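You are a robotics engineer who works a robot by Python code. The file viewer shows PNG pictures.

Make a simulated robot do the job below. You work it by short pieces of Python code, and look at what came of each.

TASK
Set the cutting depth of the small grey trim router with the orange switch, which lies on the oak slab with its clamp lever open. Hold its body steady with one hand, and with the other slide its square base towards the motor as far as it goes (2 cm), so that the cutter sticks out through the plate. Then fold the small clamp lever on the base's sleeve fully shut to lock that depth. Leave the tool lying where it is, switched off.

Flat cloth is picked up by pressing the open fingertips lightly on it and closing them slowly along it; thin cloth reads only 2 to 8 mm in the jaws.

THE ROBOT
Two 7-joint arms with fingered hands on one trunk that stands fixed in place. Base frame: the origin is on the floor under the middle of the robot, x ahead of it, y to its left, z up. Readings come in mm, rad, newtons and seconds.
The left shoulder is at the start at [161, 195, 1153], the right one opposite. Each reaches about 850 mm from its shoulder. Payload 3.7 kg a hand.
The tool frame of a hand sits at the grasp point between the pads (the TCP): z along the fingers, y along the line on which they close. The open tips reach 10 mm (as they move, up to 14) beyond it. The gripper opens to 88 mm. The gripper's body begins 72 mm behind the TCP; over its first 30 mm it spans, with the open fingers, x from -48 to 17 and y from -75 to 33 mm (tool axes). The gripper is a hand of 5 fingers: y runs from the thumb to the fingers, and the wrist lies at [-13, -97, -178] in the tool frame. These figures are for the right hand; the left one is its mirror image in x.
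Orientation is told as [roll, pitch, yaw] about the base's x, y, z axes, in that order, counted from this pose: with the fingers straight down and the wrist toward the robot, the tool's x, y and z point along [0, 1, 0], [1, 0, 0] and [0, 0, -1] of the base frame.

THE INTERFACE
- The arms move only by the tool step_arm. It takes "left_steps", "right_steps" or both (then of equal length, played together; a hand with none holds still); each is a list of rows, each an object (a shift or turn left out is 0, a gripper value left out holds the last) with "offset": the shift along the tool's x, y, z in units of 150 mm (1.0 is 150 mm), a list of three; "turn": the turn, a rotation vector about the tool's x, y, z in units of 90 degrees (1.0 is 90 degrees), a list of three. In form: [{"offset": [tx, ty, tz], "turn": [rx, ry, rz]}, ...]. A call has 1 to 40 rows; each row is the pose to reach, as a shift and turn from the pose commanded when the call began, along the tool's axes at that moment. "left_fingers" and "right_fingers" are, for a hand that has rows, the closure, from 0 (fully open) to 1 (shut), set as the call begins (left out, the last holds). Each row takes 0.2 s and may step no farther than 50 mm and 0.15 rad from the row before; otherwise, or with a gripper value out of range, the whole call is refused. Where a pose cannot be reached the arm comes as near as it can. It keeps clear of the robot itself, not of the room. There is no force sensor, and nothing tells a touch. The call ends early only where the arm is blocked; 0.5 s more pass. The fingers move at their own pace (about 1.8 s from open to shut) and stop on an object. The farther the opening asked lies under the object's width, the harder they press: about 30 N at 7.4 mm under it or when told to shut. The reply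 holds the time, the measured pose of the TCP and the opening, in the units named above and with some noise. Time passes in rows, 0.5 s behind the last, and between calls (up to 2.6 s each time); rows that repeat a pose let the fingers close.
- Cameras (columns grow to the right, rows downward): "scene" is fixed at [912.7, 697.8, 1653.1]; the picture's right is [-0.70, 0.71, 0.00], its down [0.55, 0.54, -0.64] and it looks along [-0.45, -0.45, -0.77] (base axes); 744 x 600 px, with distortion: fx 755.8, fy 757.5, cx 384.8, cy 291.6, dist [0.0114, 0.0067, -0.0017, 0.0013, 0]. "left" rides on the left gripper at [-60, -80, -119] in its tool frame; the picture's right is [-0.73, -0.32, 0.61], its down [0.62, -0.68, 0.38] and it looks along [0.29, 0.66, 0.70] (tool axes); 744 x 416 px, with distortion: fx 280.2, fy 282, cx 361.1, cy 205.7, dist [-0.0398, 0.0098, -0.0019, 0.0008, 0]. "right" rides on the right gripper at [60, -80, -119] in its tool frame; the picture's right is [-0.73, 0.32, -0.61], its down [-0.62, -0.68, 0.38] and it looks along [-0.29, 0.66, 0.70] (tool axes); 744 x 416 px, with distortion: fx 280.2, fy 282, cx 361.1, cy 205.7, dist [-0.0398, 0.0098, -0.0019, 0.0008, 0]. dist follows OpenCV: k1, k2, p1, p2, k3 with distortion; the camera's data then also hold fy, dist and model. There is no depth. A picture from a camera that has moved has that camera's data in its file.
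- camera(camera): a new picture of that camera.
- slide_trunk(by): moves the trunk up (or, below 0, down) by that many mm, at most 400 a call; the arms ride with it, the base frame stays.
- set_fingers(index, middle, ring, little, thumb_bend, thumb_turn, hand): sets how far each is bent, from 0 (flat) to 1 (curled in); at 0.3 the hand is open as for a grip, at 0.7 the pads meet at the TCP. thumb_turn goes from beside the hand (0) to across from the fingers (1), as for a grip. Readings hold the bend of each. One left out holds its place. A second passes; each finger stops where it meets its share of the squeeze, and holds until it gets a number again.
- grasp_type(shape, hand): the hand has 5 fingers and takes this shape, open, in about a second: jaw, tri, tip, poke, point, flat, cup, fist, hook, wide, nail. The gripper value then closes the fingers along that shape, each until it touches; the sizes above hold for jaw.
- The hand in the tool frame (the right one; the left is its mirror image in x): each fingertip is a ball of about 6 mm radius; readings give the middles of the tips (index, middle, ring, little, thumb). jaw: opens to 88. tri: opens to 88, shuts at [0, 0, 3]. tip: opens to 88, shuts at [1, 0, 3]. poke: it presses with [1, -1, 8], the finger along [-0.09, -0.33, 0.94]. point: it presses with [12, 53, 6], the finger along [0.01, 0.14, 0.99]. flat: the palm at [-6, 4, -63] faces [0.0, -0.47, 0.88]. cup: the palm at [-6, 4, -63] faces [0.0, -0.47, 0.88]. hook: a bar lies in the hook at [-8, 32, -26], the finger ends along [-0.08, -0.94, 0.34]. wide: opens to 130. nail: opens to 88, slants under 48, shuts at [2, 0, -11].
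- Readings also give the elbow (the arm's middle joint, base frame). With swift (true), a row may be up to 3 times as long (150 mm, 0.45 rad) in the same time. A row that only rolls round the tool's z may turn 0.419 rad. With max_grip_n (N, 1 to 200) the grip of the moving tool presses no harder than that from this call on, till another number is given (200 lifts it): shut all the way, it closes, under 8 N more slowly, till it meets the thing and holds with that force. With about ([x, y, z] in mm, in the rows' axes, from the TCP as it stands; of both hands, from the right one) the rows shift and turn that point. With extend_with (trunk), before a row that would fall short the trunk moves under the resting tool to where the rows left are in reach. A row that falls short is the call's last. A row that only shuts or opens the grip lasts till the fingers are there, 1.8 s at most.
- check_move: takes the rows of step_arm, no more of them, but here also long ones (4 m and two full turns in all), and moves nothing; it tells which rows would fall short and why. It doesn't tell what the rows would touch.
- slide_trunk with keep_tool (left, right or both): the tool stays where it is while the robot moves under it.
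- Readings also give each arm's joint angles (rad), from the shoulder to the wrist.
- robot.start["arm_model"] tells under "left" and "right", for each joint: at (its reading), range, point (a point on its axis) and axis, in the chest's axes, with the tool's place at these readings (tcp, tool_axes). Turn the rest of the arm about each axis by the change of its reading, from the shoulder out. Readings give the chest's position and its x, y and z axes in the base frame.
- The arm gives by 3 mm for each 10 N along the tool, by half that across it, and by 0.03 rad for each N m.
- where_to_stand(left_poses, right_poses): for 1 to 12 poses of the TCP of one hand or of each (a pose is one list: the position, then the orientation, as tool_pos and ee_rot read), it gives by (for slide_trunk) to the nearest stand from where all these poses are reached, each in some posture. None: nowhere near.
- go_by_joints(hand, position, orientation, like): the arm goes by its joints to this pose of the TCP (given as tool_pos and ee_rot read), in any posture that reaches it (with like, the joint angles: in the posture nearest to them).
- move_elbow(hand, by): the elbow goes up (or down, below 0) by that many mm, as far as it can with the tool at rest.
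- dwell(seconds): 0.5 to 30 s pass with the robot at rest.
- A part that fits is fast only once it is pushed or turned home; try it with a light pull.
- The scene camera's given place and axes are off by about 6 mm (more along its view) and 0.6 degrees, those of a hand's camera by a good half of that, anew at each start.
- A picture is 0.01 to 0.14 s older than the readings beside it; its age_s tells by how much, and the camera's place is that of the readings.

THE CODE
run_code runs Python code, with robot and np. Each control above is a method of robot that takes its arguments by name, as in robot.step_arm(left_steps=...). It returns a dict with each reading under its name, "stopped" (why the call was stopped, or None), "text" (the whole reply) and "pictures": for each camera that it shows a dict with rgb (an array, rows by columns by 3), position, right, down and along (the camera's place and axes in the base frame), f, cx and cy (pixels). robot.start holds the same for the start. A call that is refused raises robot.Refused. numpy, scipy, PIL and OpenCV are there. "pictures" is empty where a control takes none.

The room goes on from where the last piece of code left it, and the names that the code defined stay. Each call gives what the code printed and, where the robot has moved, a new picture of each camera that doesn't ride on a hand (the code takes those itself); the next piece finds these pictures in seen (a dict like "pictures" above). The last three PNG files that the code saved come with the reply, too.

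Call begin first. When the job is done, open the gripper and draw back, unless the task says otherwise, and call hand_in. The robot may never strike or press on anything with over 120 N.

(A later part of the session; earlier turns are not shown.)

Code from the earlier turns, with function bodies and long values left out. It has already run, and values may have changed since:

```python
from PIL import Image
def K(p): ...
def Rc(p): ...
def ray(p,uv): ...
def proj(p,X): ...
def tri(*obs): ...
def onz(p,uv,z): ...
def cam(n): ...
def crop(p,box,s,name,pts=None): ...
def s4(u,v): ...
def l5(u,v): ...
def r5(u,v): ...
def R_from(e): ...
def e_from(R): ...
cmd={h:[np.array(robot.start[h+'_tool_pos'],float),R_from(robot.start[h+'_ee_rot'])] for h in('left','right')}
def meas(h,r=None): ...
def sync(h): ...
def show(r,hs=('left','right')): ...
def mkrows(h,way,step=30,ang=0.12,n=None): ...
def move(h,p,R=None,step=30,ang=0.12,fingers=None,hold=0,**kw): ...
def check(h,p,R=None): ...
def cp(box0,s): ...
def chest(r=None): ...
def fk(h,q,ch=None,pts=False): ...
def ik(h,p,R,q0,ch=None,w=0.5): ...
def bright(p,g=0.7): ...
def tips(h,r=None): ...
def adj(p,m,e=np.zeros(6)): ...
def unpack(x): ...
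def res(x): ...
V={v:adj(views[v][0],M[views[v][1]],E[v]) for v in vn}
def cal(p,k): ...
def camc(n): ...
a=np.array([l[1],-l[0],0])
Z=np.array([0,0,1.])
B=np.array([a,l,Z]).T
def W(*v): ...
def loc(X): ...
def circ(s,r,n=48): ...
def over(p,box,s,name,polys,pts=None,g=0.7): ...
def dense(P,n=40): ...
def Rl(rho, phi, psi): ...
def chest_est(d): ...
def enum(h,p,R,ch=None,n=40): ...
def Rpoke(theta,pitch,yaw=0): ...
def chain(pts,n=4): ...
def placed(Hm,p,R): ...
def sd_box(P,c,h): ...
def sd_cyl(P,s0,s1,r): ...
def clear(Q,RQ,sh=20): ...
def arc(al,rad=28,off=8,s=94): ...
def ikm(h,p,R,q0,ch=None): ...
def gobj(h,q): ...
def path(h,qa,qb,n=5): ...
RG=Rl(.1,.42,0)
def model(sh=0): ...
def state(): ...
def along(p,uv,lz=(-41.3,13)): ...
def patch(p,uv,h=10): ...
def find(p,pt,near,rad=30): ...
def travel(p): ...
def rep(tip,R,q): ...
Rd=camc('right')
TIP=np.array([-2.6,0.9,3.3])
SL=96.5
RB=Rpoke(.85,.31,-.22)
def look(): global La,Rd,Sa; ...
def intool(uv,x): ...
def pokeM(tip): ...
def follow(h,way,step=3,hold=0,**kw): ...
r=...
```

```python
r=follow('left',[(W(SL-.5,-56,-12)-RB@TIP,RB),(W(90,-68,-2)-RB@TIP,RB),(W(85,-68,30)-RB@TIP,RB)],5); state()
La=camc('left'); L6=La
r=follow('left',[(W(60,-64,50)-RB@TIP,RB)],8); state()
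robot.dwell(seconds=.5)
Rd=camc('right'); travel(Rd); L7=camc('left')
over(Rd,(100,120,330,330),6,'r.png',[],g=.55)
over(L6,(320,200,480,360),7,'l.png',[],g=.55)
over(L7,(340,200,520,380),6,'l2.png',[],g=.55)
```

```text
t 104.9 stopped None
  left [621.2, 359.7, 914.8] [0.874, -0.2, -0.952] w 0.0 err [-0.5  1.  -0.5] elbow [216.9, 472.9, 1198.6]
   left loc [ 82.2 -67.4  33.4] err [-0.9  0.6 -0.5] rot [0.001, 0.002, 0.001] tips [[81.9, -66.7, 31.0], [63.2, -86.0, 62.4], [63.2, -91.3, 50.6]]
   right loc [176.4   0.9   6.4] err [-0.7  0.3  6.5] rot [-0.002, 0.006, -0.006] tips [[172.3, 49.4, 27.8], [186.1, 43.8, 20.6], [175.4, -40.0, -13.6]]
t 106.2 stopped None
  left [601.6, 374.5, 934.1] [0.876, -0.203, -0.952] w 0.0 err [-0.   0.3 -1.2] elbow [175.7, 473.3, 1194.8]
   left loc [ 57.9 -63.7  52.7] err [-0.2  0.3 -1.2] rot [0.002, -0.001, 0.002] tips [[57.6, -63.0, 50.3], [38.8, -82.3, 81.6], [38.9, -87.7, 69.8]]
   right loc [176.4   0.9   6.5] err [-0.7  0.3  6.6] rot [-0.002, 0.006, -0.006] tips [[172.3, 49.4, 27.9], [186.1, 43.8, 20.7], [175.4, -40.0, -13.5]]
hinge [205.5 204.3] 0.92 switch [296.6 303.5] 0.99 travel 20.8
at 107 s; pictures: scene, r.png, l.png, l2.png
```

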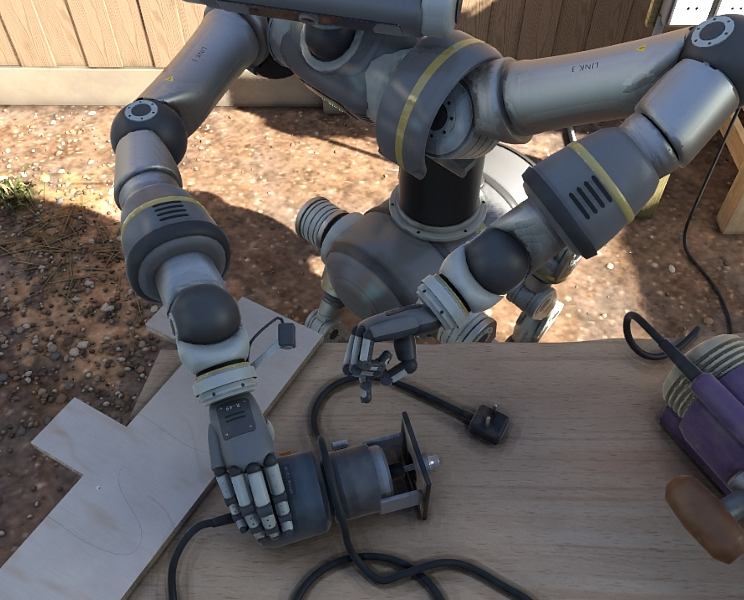

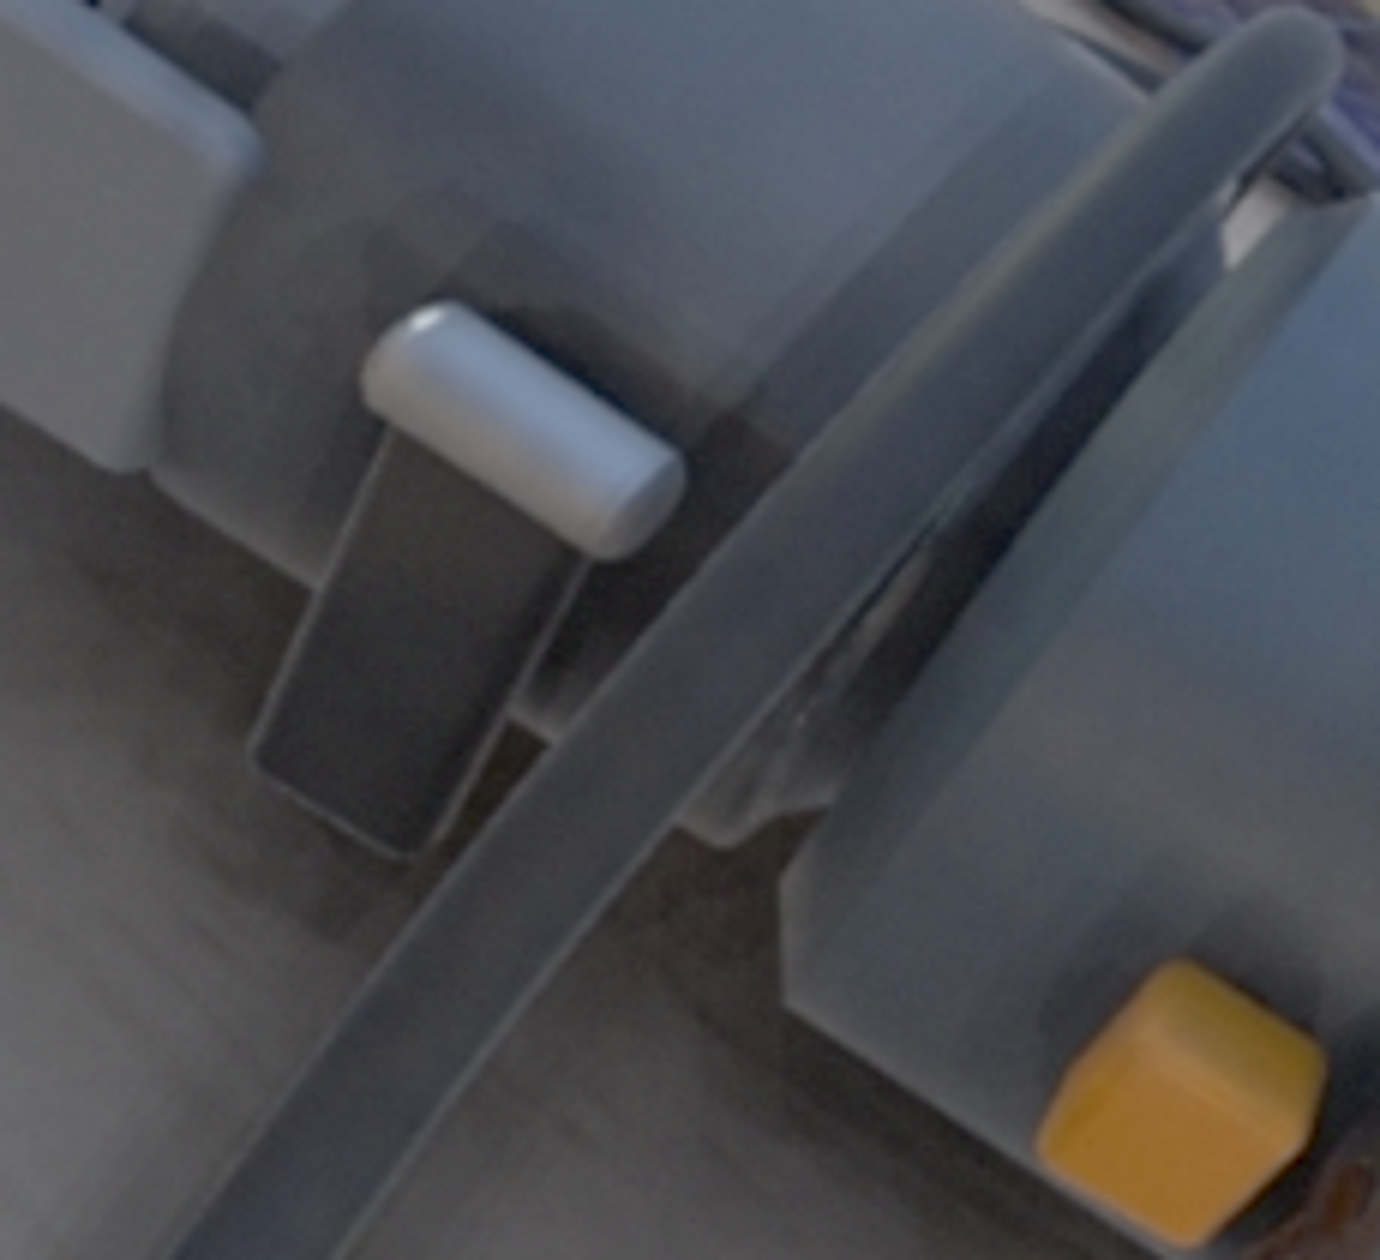

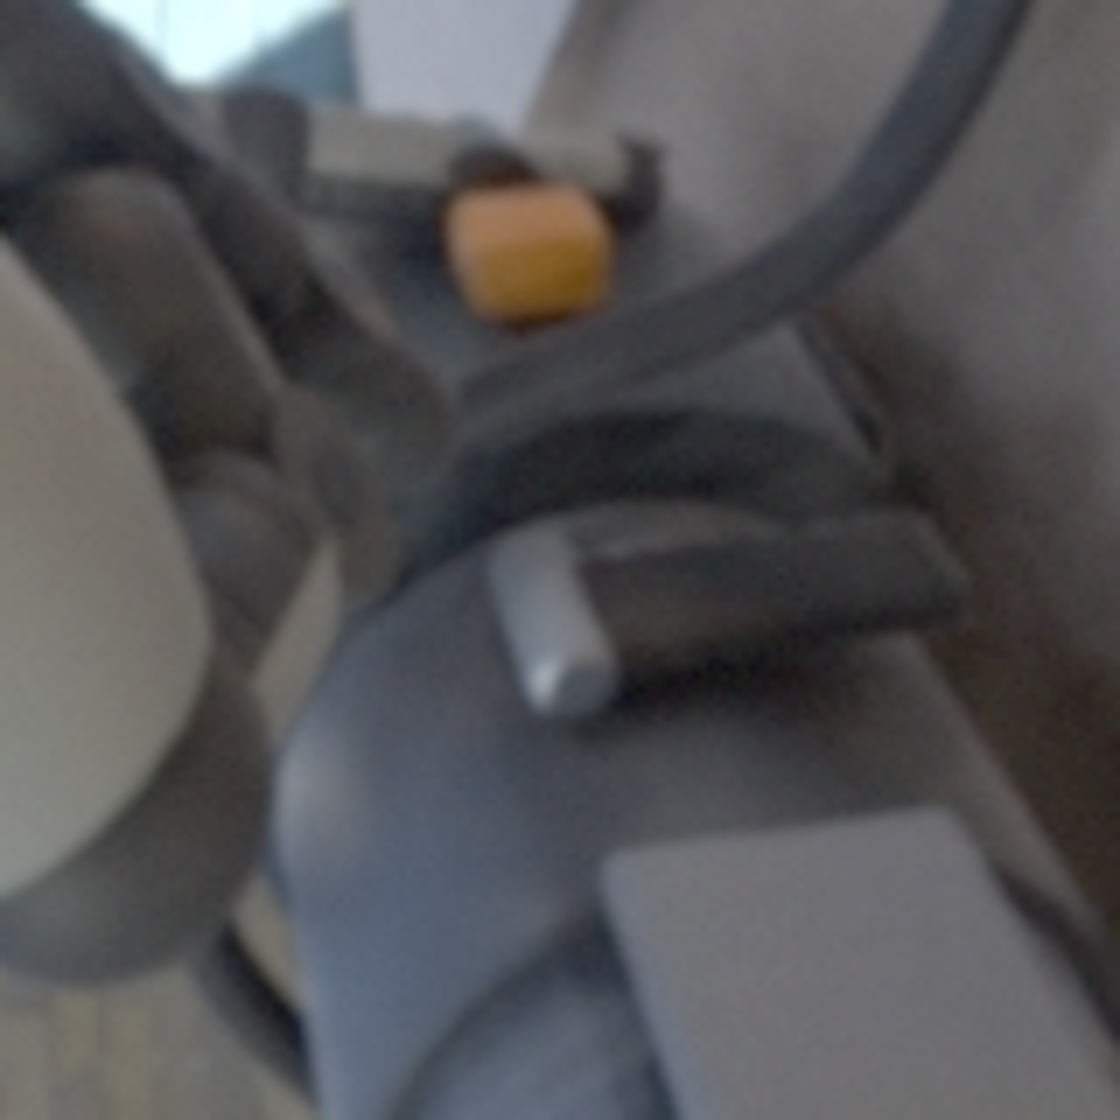

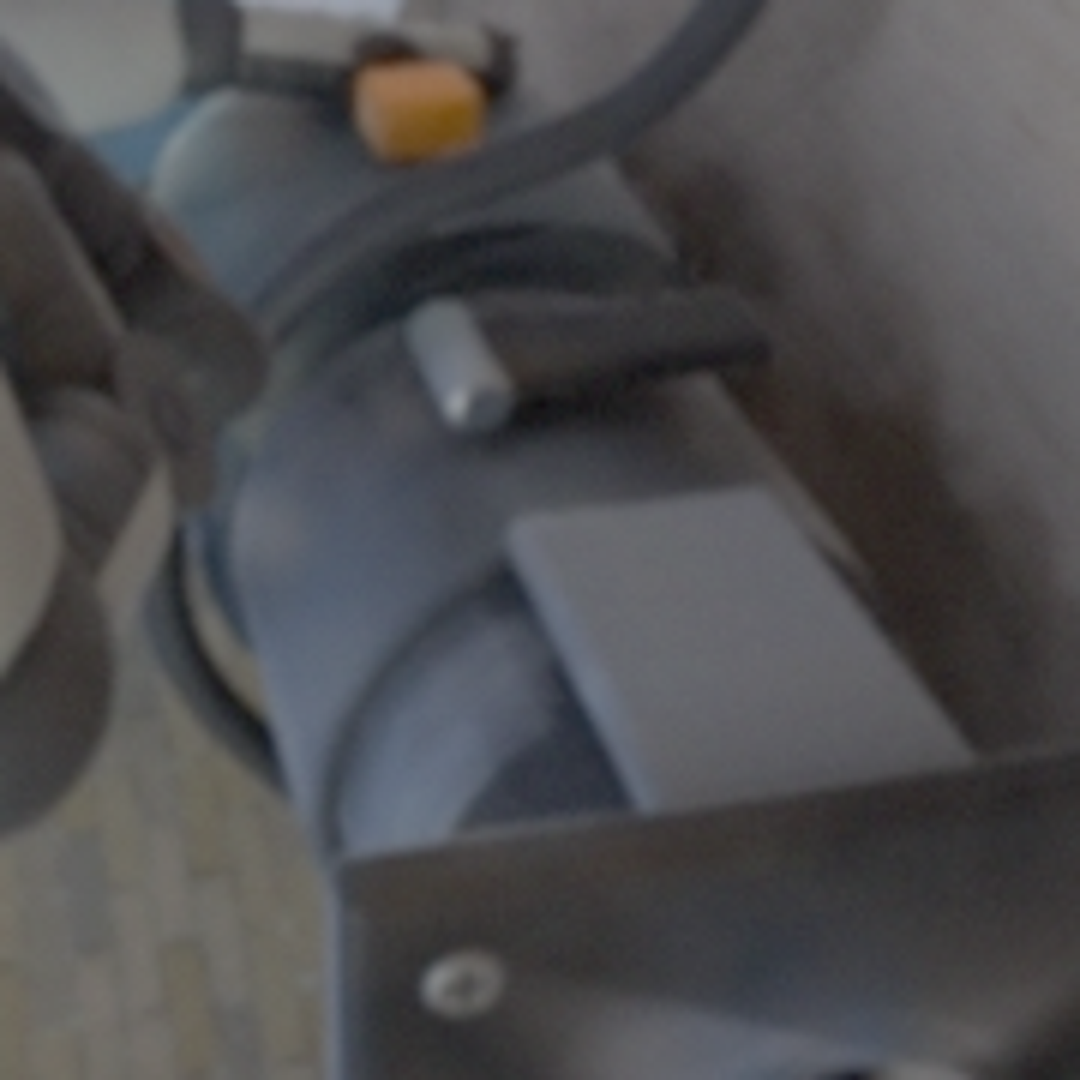

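```python
k6=cp((100,120),6);k7=cp((320,200),7);k8=cp((340,200),6)
hc=tri((Rd,k6(525,430)),(L6,k7(552,625)),(L7,k8(460,362))); print('hinge',loc(hc[0]),hc[1])
tb=tri((Rd,k6(250,762)),(L6,k7(968,590)),(L7,k8(772,345))); print('tipB',loc(tb[0]),tb[1])
tm=tri((Rd,k6(408,860)),(L6,k7(922,512)),(L7,k8(735,287))); print('tipM',loc(tm[0]),tm[1])
p1=tri((Rd,k6(245,175)),(L6,k7(606,856)),(L7,k8(510,520))); print('post top',loc(p1[0]),p1[1])
p2=tri((Rd,k6(125,470)),(L6,k7(945,808)),(L7,k8(768,484))); print('post bot',loc(p2[0]),p2[1])
# edge directions within the plane s = const
def ons(p,uv,s_):
    o,d=ray(p,uv); o=loc(o); d=d@B; return o+d*(s_-o[0])/d[0]
def ang(p,u1,u2,s_):
    d=ons(p,u2,s_)-ons(p,u1,s_); return round(float(np.degrees(np.arctan2(-d[1],-d[2]))),1)
print('lever edge R',ang(Rd,k6(390,428),k6(252,745),90),ang(Rd,k6(588,557),k6(440,835),103),'post edge R',ang(Rd,k6(232,195),k6(118,455),71))
print('lever edge L6',ang(L6,k7(600,555),k7(905,513),103),'post',ang(L6,k7(615,853),k7(935,808),71))
print('lever edge L7',ang(L7,k8(520,400),k8(765,358),90),'post',ang(L7,k8(520,517),k8(760,485),71))
```

```text
hinge [ 95.8 -37.6  11.1] [1.4, 1.4, 0.3]
tipB [ 90.  -39.4 -25.8] [1.7, 0.9, 0.8]
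tipM [102.5 -39.7 -26.7] [1.2, 1.0, 0.2]
post top [ 72.2 -32.4  12.3] [2.0, 1.5, 0.6]
post bot [ 71.7 -32.7 -16.1] [1.0, 1.3, 0.3]
lever edge R -0.9 -0.8 post edge R 4.8
lever edge L6 0.8 post -0.1
lever edge L7 3.1 post 0.2
at 107 s; pictures: none, as the robot has not moved
```

```python
r=move('left',W(30,-40,120)-Rpoke(.7,.25,-.33)@TIP,Rpoke(.7,.25,-.33),step=15,ang=.06); print(r['left_joint angles'])
pg=cmd['right'][0]+Z*4+a*0.5
r=move('right',pg,RG,fingers=0.25,hold=3); state()
r=move('right',pg+a*2,RG,fingers=0.0,hold=5); state()
r=move('right',pg+a*3-RG[:,2]*40,RG,step=8)
r=move('right',pg+a*3-RG[:,2]*70+Z*40,RG,step=15)
robot.dwell(seconds=1)
Rd=camc('right'); over(Rd,(0,0,520,416),2.8,'r.png',[])
Sa=camc('scene'); over(Sa,(200,350,520,590),4.5,'s.png',[])
```

```text
t 108.4 stopped None
  left [587.9, 411.3, 1005.6] [0.716, -0.191, -0.992] w 0.0 err [0.6 1.3 0.2] elbow [122.7, 466.7, 1167.8]
[1.618, 2.262, -0.829, 2.255, -0.585, 0.382, 1.682]
t 109.6 stopped None
  right [736.3, 375.0, 886.9] [0.102, -0.419, 1.075] w 100.5 err [-1.2  1.   1.6] elbow [563.9, -63.5, 1015.4]
   left loc [ 26.9 -37.6 123. ] err [-1.5  1.8 -1. ] rot [0.0, -0.001, 0.0] tips [[26.4, -37.2, 120.5], [9.2, -50.8, 155.6], [7.9, -57.6, 144.6]]
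   right loc [176.1   0.9   5.5] err [-1.5  0.3  1.6] rot [-0.001, 0.002, 0.002] tips [[171.4, 53.1, 32.1], [184.8, 52.4, 25.6], [176.1, -50.5, -16.7]]
t 110.9 stopped None
  right [737.5, 374.4, 887.5] [0.102, -0.419, 1.075] w 129.7 err [-1.7  1.4  2.2] elbow [560.0, -64.0, 1017.0]
   left loc [ 27.  -37.6 122.8] err [-1.4  1.8 -1.2] rot [0.0, -0.001, -0.002] tips [[26.5, -37.2, 120.3], [9.3, -50.8, 155.4], [8.0, -57.6, 144.4]]
   right loc [177.4   1.    6.1] err [-2.2  0.4  2.2] rot [-0.001, 0.002, 0.002] tips [[172.9, 60.5, 46.3], [187.0, 61.3, 43.8], [178.4, -69.2, -11.2]]
t 112.5 stopped None
  right [732.6, 355.7, 923.4] [0.101, -0.419, 1.076] w 129.7 err [-3.3 -0.7  1.7] elbow [572.1, -85.8, 1037.3]
t 113.8 stopped None
  right [729.3, 344.7, 991.4] [0.103, -0.419, 1.075] w 129.7 err [-3.4  0.4  2.5] elbow [572.1, -97.0, 1074.2]
at 115 s; pictures: scene, r.png, s.png
```

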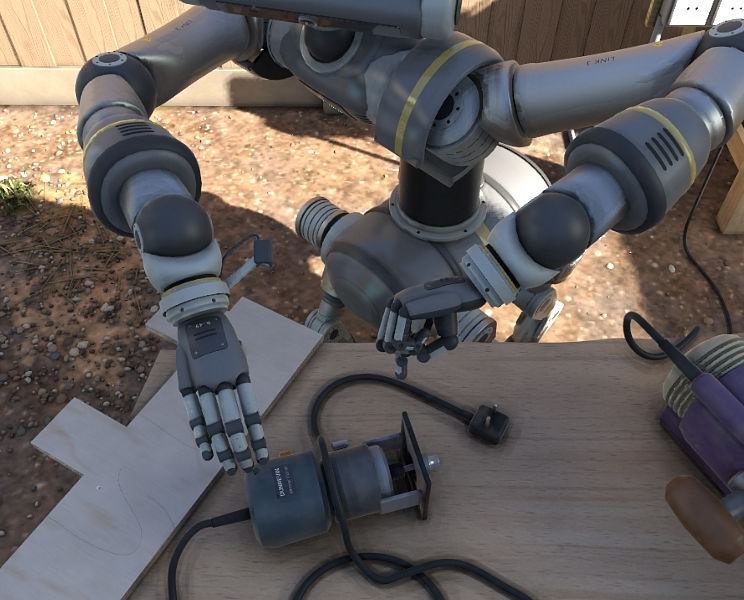

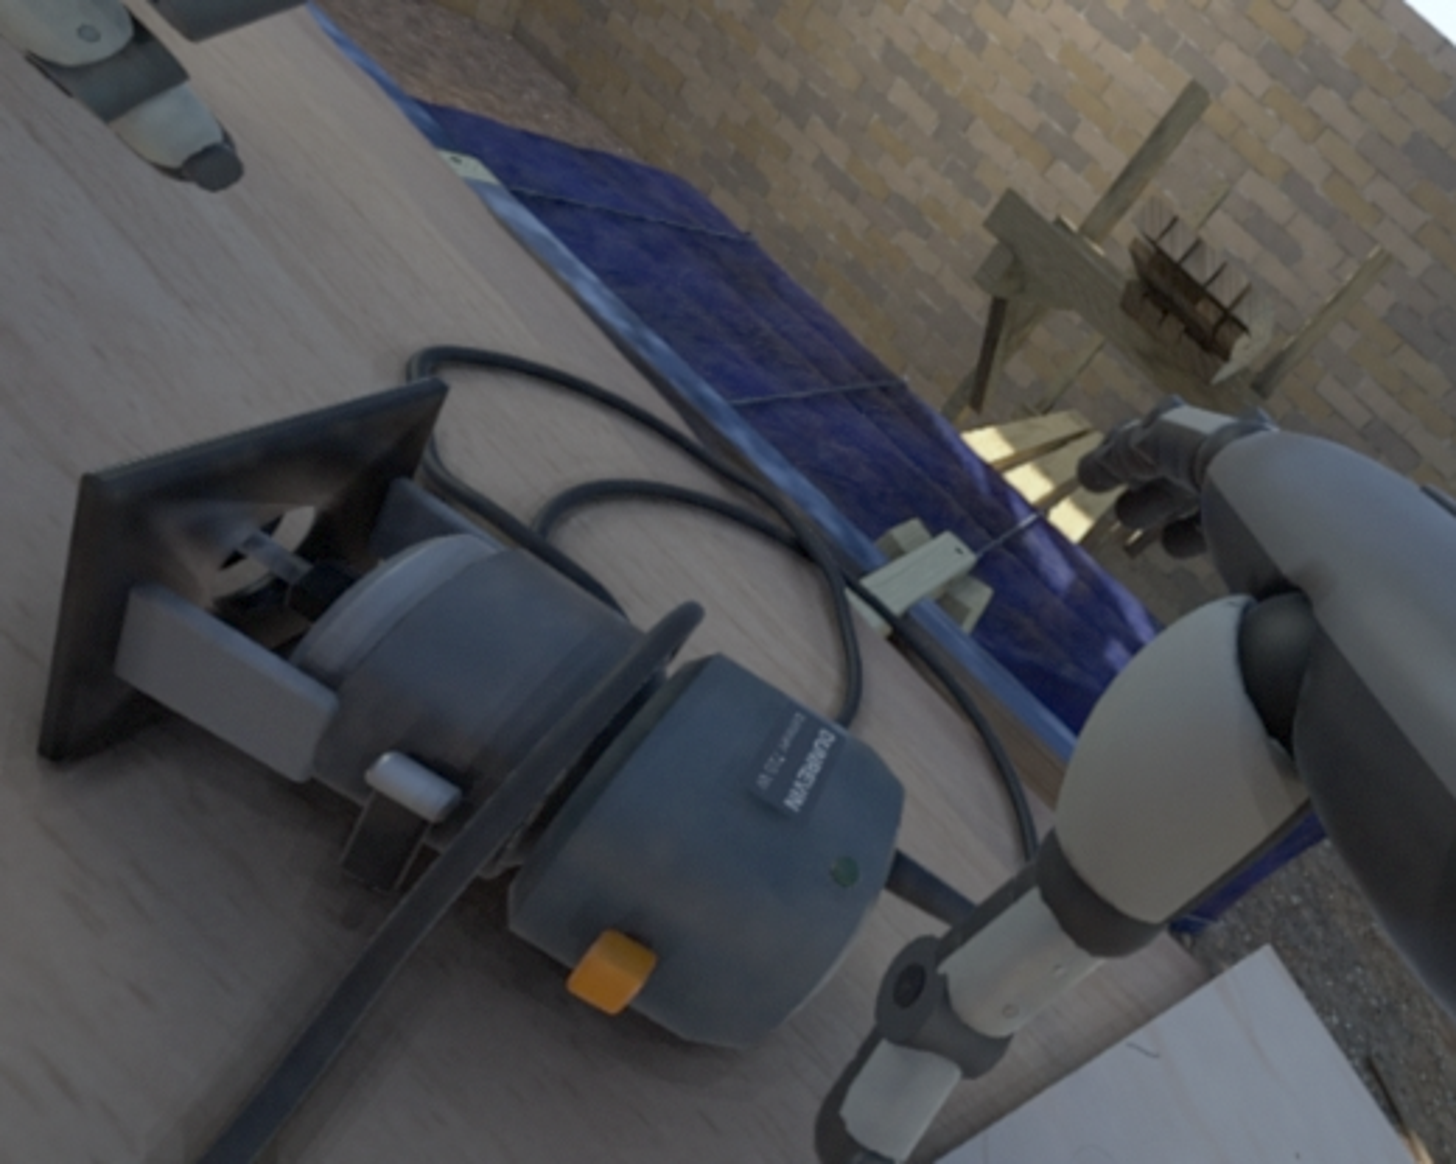

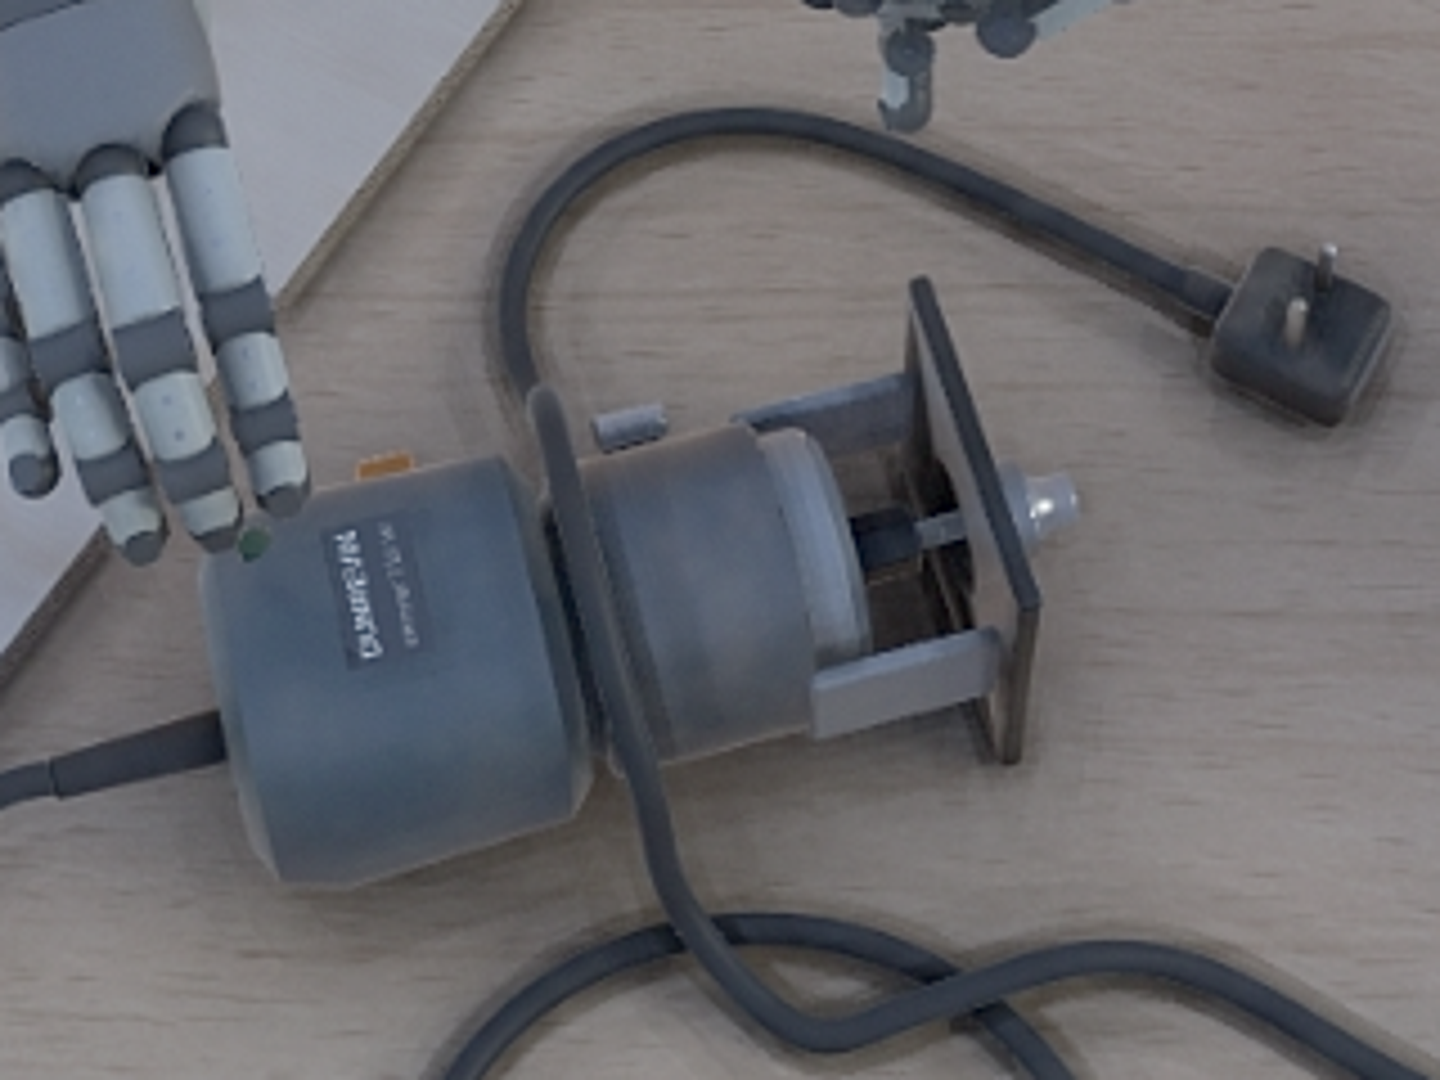

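```python
r=move('right',[700,170,1060],R_from([0,-0.3,0.8]),step=25)
r=move('left',W(-10,10,200),Rpoke(.3,.1,-.15),step=15,ang=.06); print(r['left_joint angles'])
r=robot.grasp_type(shape='jaw',hand='left')
r=move('left',cmd['left'][0],None,fingers=0.0,hold=4,max_grip_n=200)
r=robot.dwell(seconds=2); show(r)
Sf=camc('scene'); S00=V['S']
def shift(uv,near,z,h=7):
    f,q=find(Sf,patch(S00,uv,h),near,8); return loc(onz(Sf,f,z))-loc(onz(S00,uv,z)),round(float(q),2)
for n,uv,near,z in[('label',(283,480),(281,482),925),('switch',(286,452),(285,454),886),('plate corner',(450,475),(430,484),925),('plate corner near',(422,405),(405,413),925),('post end',(402,496),(383,503),893),('plug',(489,424),(489,424),860)]:
    print(n,shift(uv,near,z))
A=np.concatenate([bright(S00)['rgb'][360:570,210:520],bright(Sf)['rgb'][360:570,210:520]],0); Image.fromarray(A).resize((930,1260),Image.BICUBIC).save('cmp.png')
```

```text
t 117.0 stopped None
  right [696.6, 170.7, 1063.5] [-0.001, -0.304, 0.802] w 129.7 err [-3.4  0.7  3.5] elbow [566.0, -241.0, 1139.5]
t 119.3 stopped None
  left [578.7, 472.3, 1080.2] [0.299, -0.096, -0.672] w 0.0 err [ 1.6  0.6 -1.2] elbow [166.6, 439.3, 1238.5]
[1.288, 2.381, -0.522, 1.826, -0.396, 0.864, 2.018]
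t 122.2 stopped None
  left [577.7, 471.1, 1081.5] [0.299, -0.094, -0.675] w 87.8 err [ 0.6 -0.6  0.1] elbow [165.3, 431.7, 1239.7]
t 124.2 stopped None
  left [577.8, 471.1, 1081.3] [0.299, -0.094, -0.675] w 87.8 err [ 0.7 -0.6 -0.1] elbow [165.3, 431.7, 1239.7]
  right [697.3, 171.2, 1061.3] [0.001, -0.304, 0.802] w 129.7 err [-2.7  1.2  1.3] elbow [566.0, -241.1, 1141.2]
label (array([2.4, 1.6, 0. ]), 0.85)
switch (array([1.1, 1.5, 0. ]), 0.86)
plate corner (array([23. ,  4.7,  0. ]), 0.94)
Traceback (most recent call last):
  File "code50", line 11, in <module>
    print(n,shift(uv,near,z))
            ~~~~~^^^^^^^^^^^
  File "code50", line 9, in shift
    f,q=find(Sf,patch(S00,uv,h),near,8); return loc(onz(Sf,f,z))-loc(onz(S00,uv,z)),round(float(q),2)
        ~~~~^^^^^^^^^^^^^^^^^^^^^^^^^^^
  File "code35", line 8, in find
    return np.array([u0+h+i+sub(*m[j,i-1:i+2]),v0+h+j+sub(*m[j-1:j+2,i])])+off,m.max()
                                                      ~~~^^^^^^^^^^^^^^^
TypeError: find.<locals>.<lambda>() missing 3 required positional arguments: 'a_', 'b_', and 'c_'
at 124 s; pictures: scene
```

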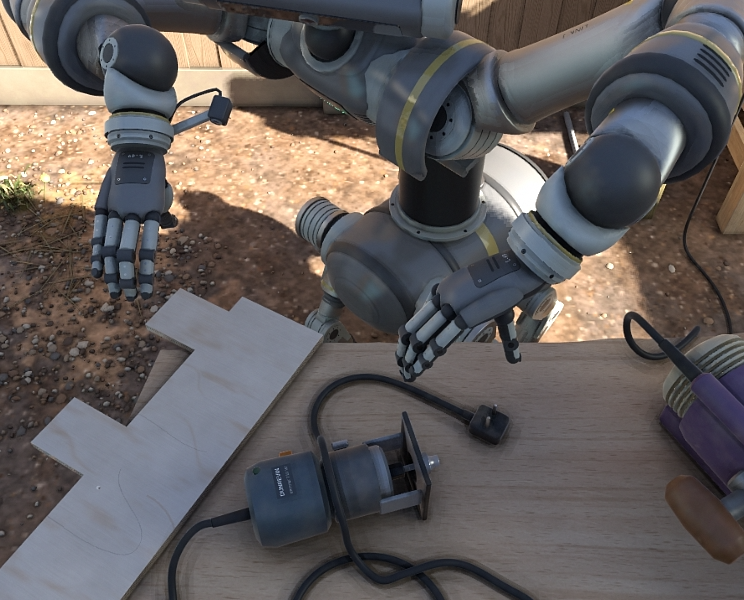

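```python
for n,uv,near,z in[('post end',(402,496),(383,503),893),('plug',(489,424),(489,424),860),('ply',(324,336),(324,336),848),('purple',(690,480),(690,480),930)]:
    try: print(n,shift(uv,near,z))
    except Exception as e: print(n,'no match')
A=np.concatenate([bright(S00)['rgb'][360:570,210:520],bright(Sf)['rgb'][360:570,210:520]],0); Image.fromarray(A).resize((930,1260),Image.BICUBIC).save('cmp.png')
Rf=camc('right'); uv=proj(Rf,W(100,0,0))[0]; print(uv)
x0,y0=int(max(0,uv[0]-90)),int(max(0,uv[1]-80)); over(Rf,(x0,y0,x0+190,y0+170),6,'r.png',[],g=.55)
```

```text
post end (array([23.1,  3.7,  0. ]), 0.95)
plug (array([0.1, 0.2, 0. ]), 0.98)
ply (array([ 0., -0.,  0.]), 1.0)
purple (array([0.1, 0. , 0. ]), 0.97)
[150.7 146.2]
at 124 s; pictures: cmp.png, r.png
```

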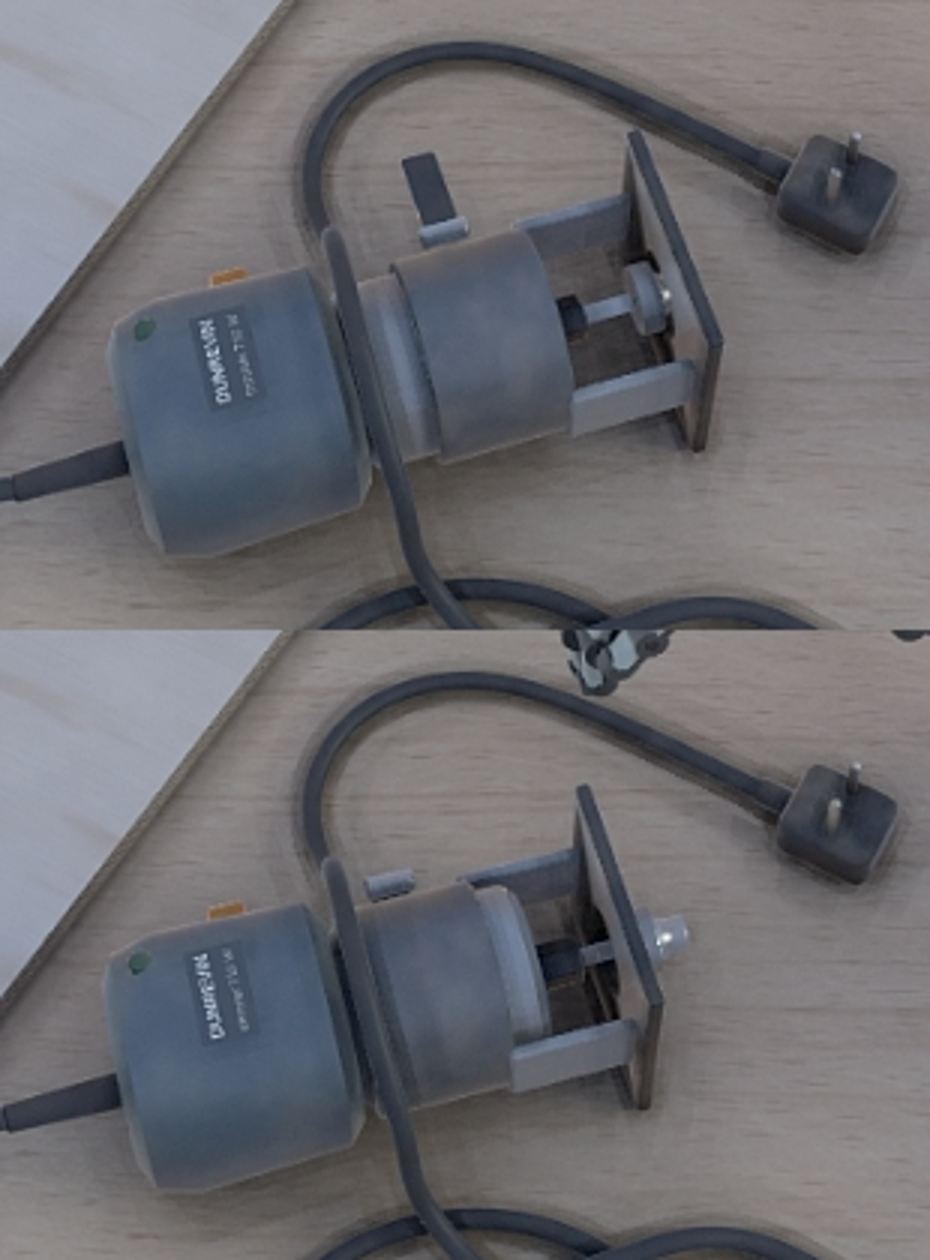

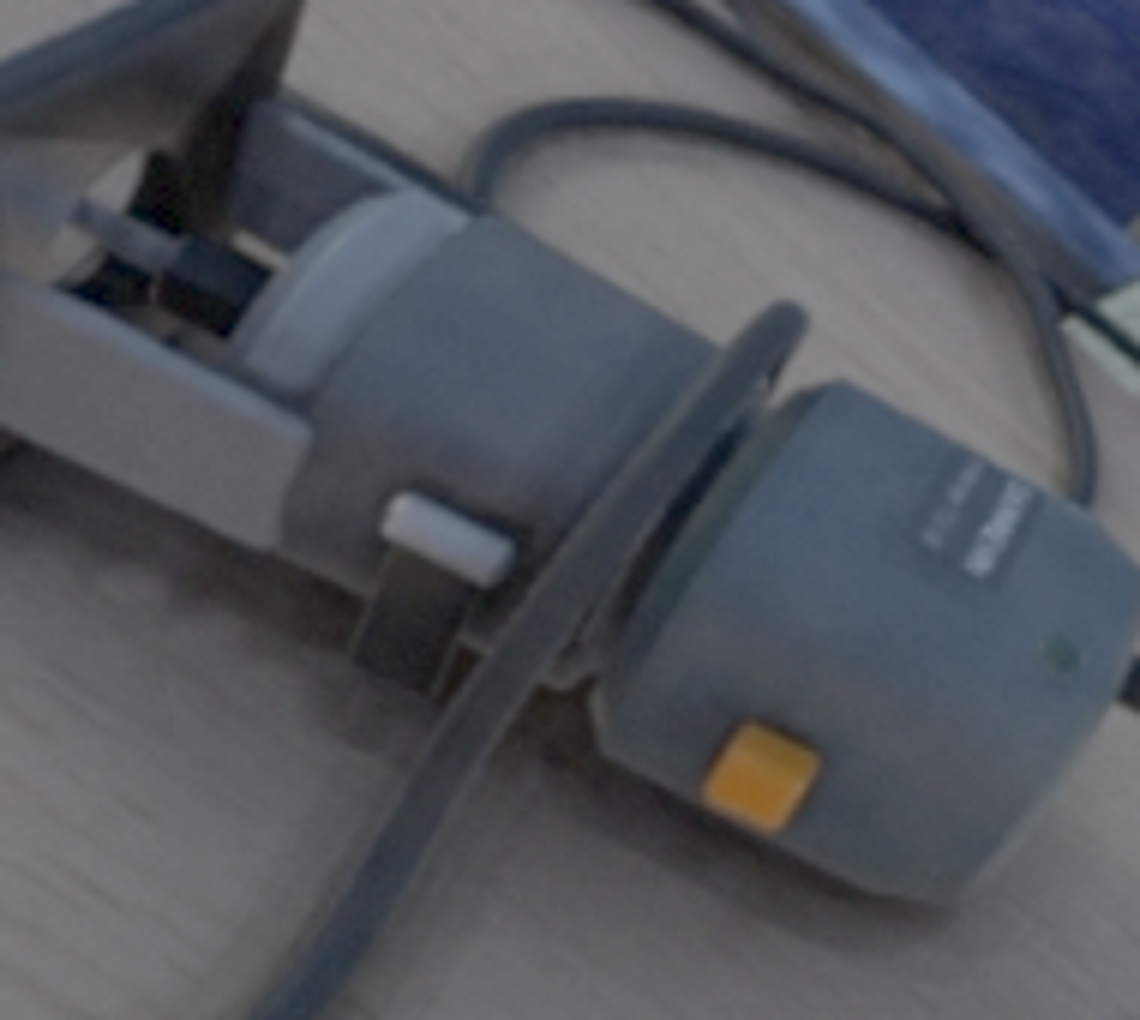

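Request:
hand_in()

```text
Handed in.
```

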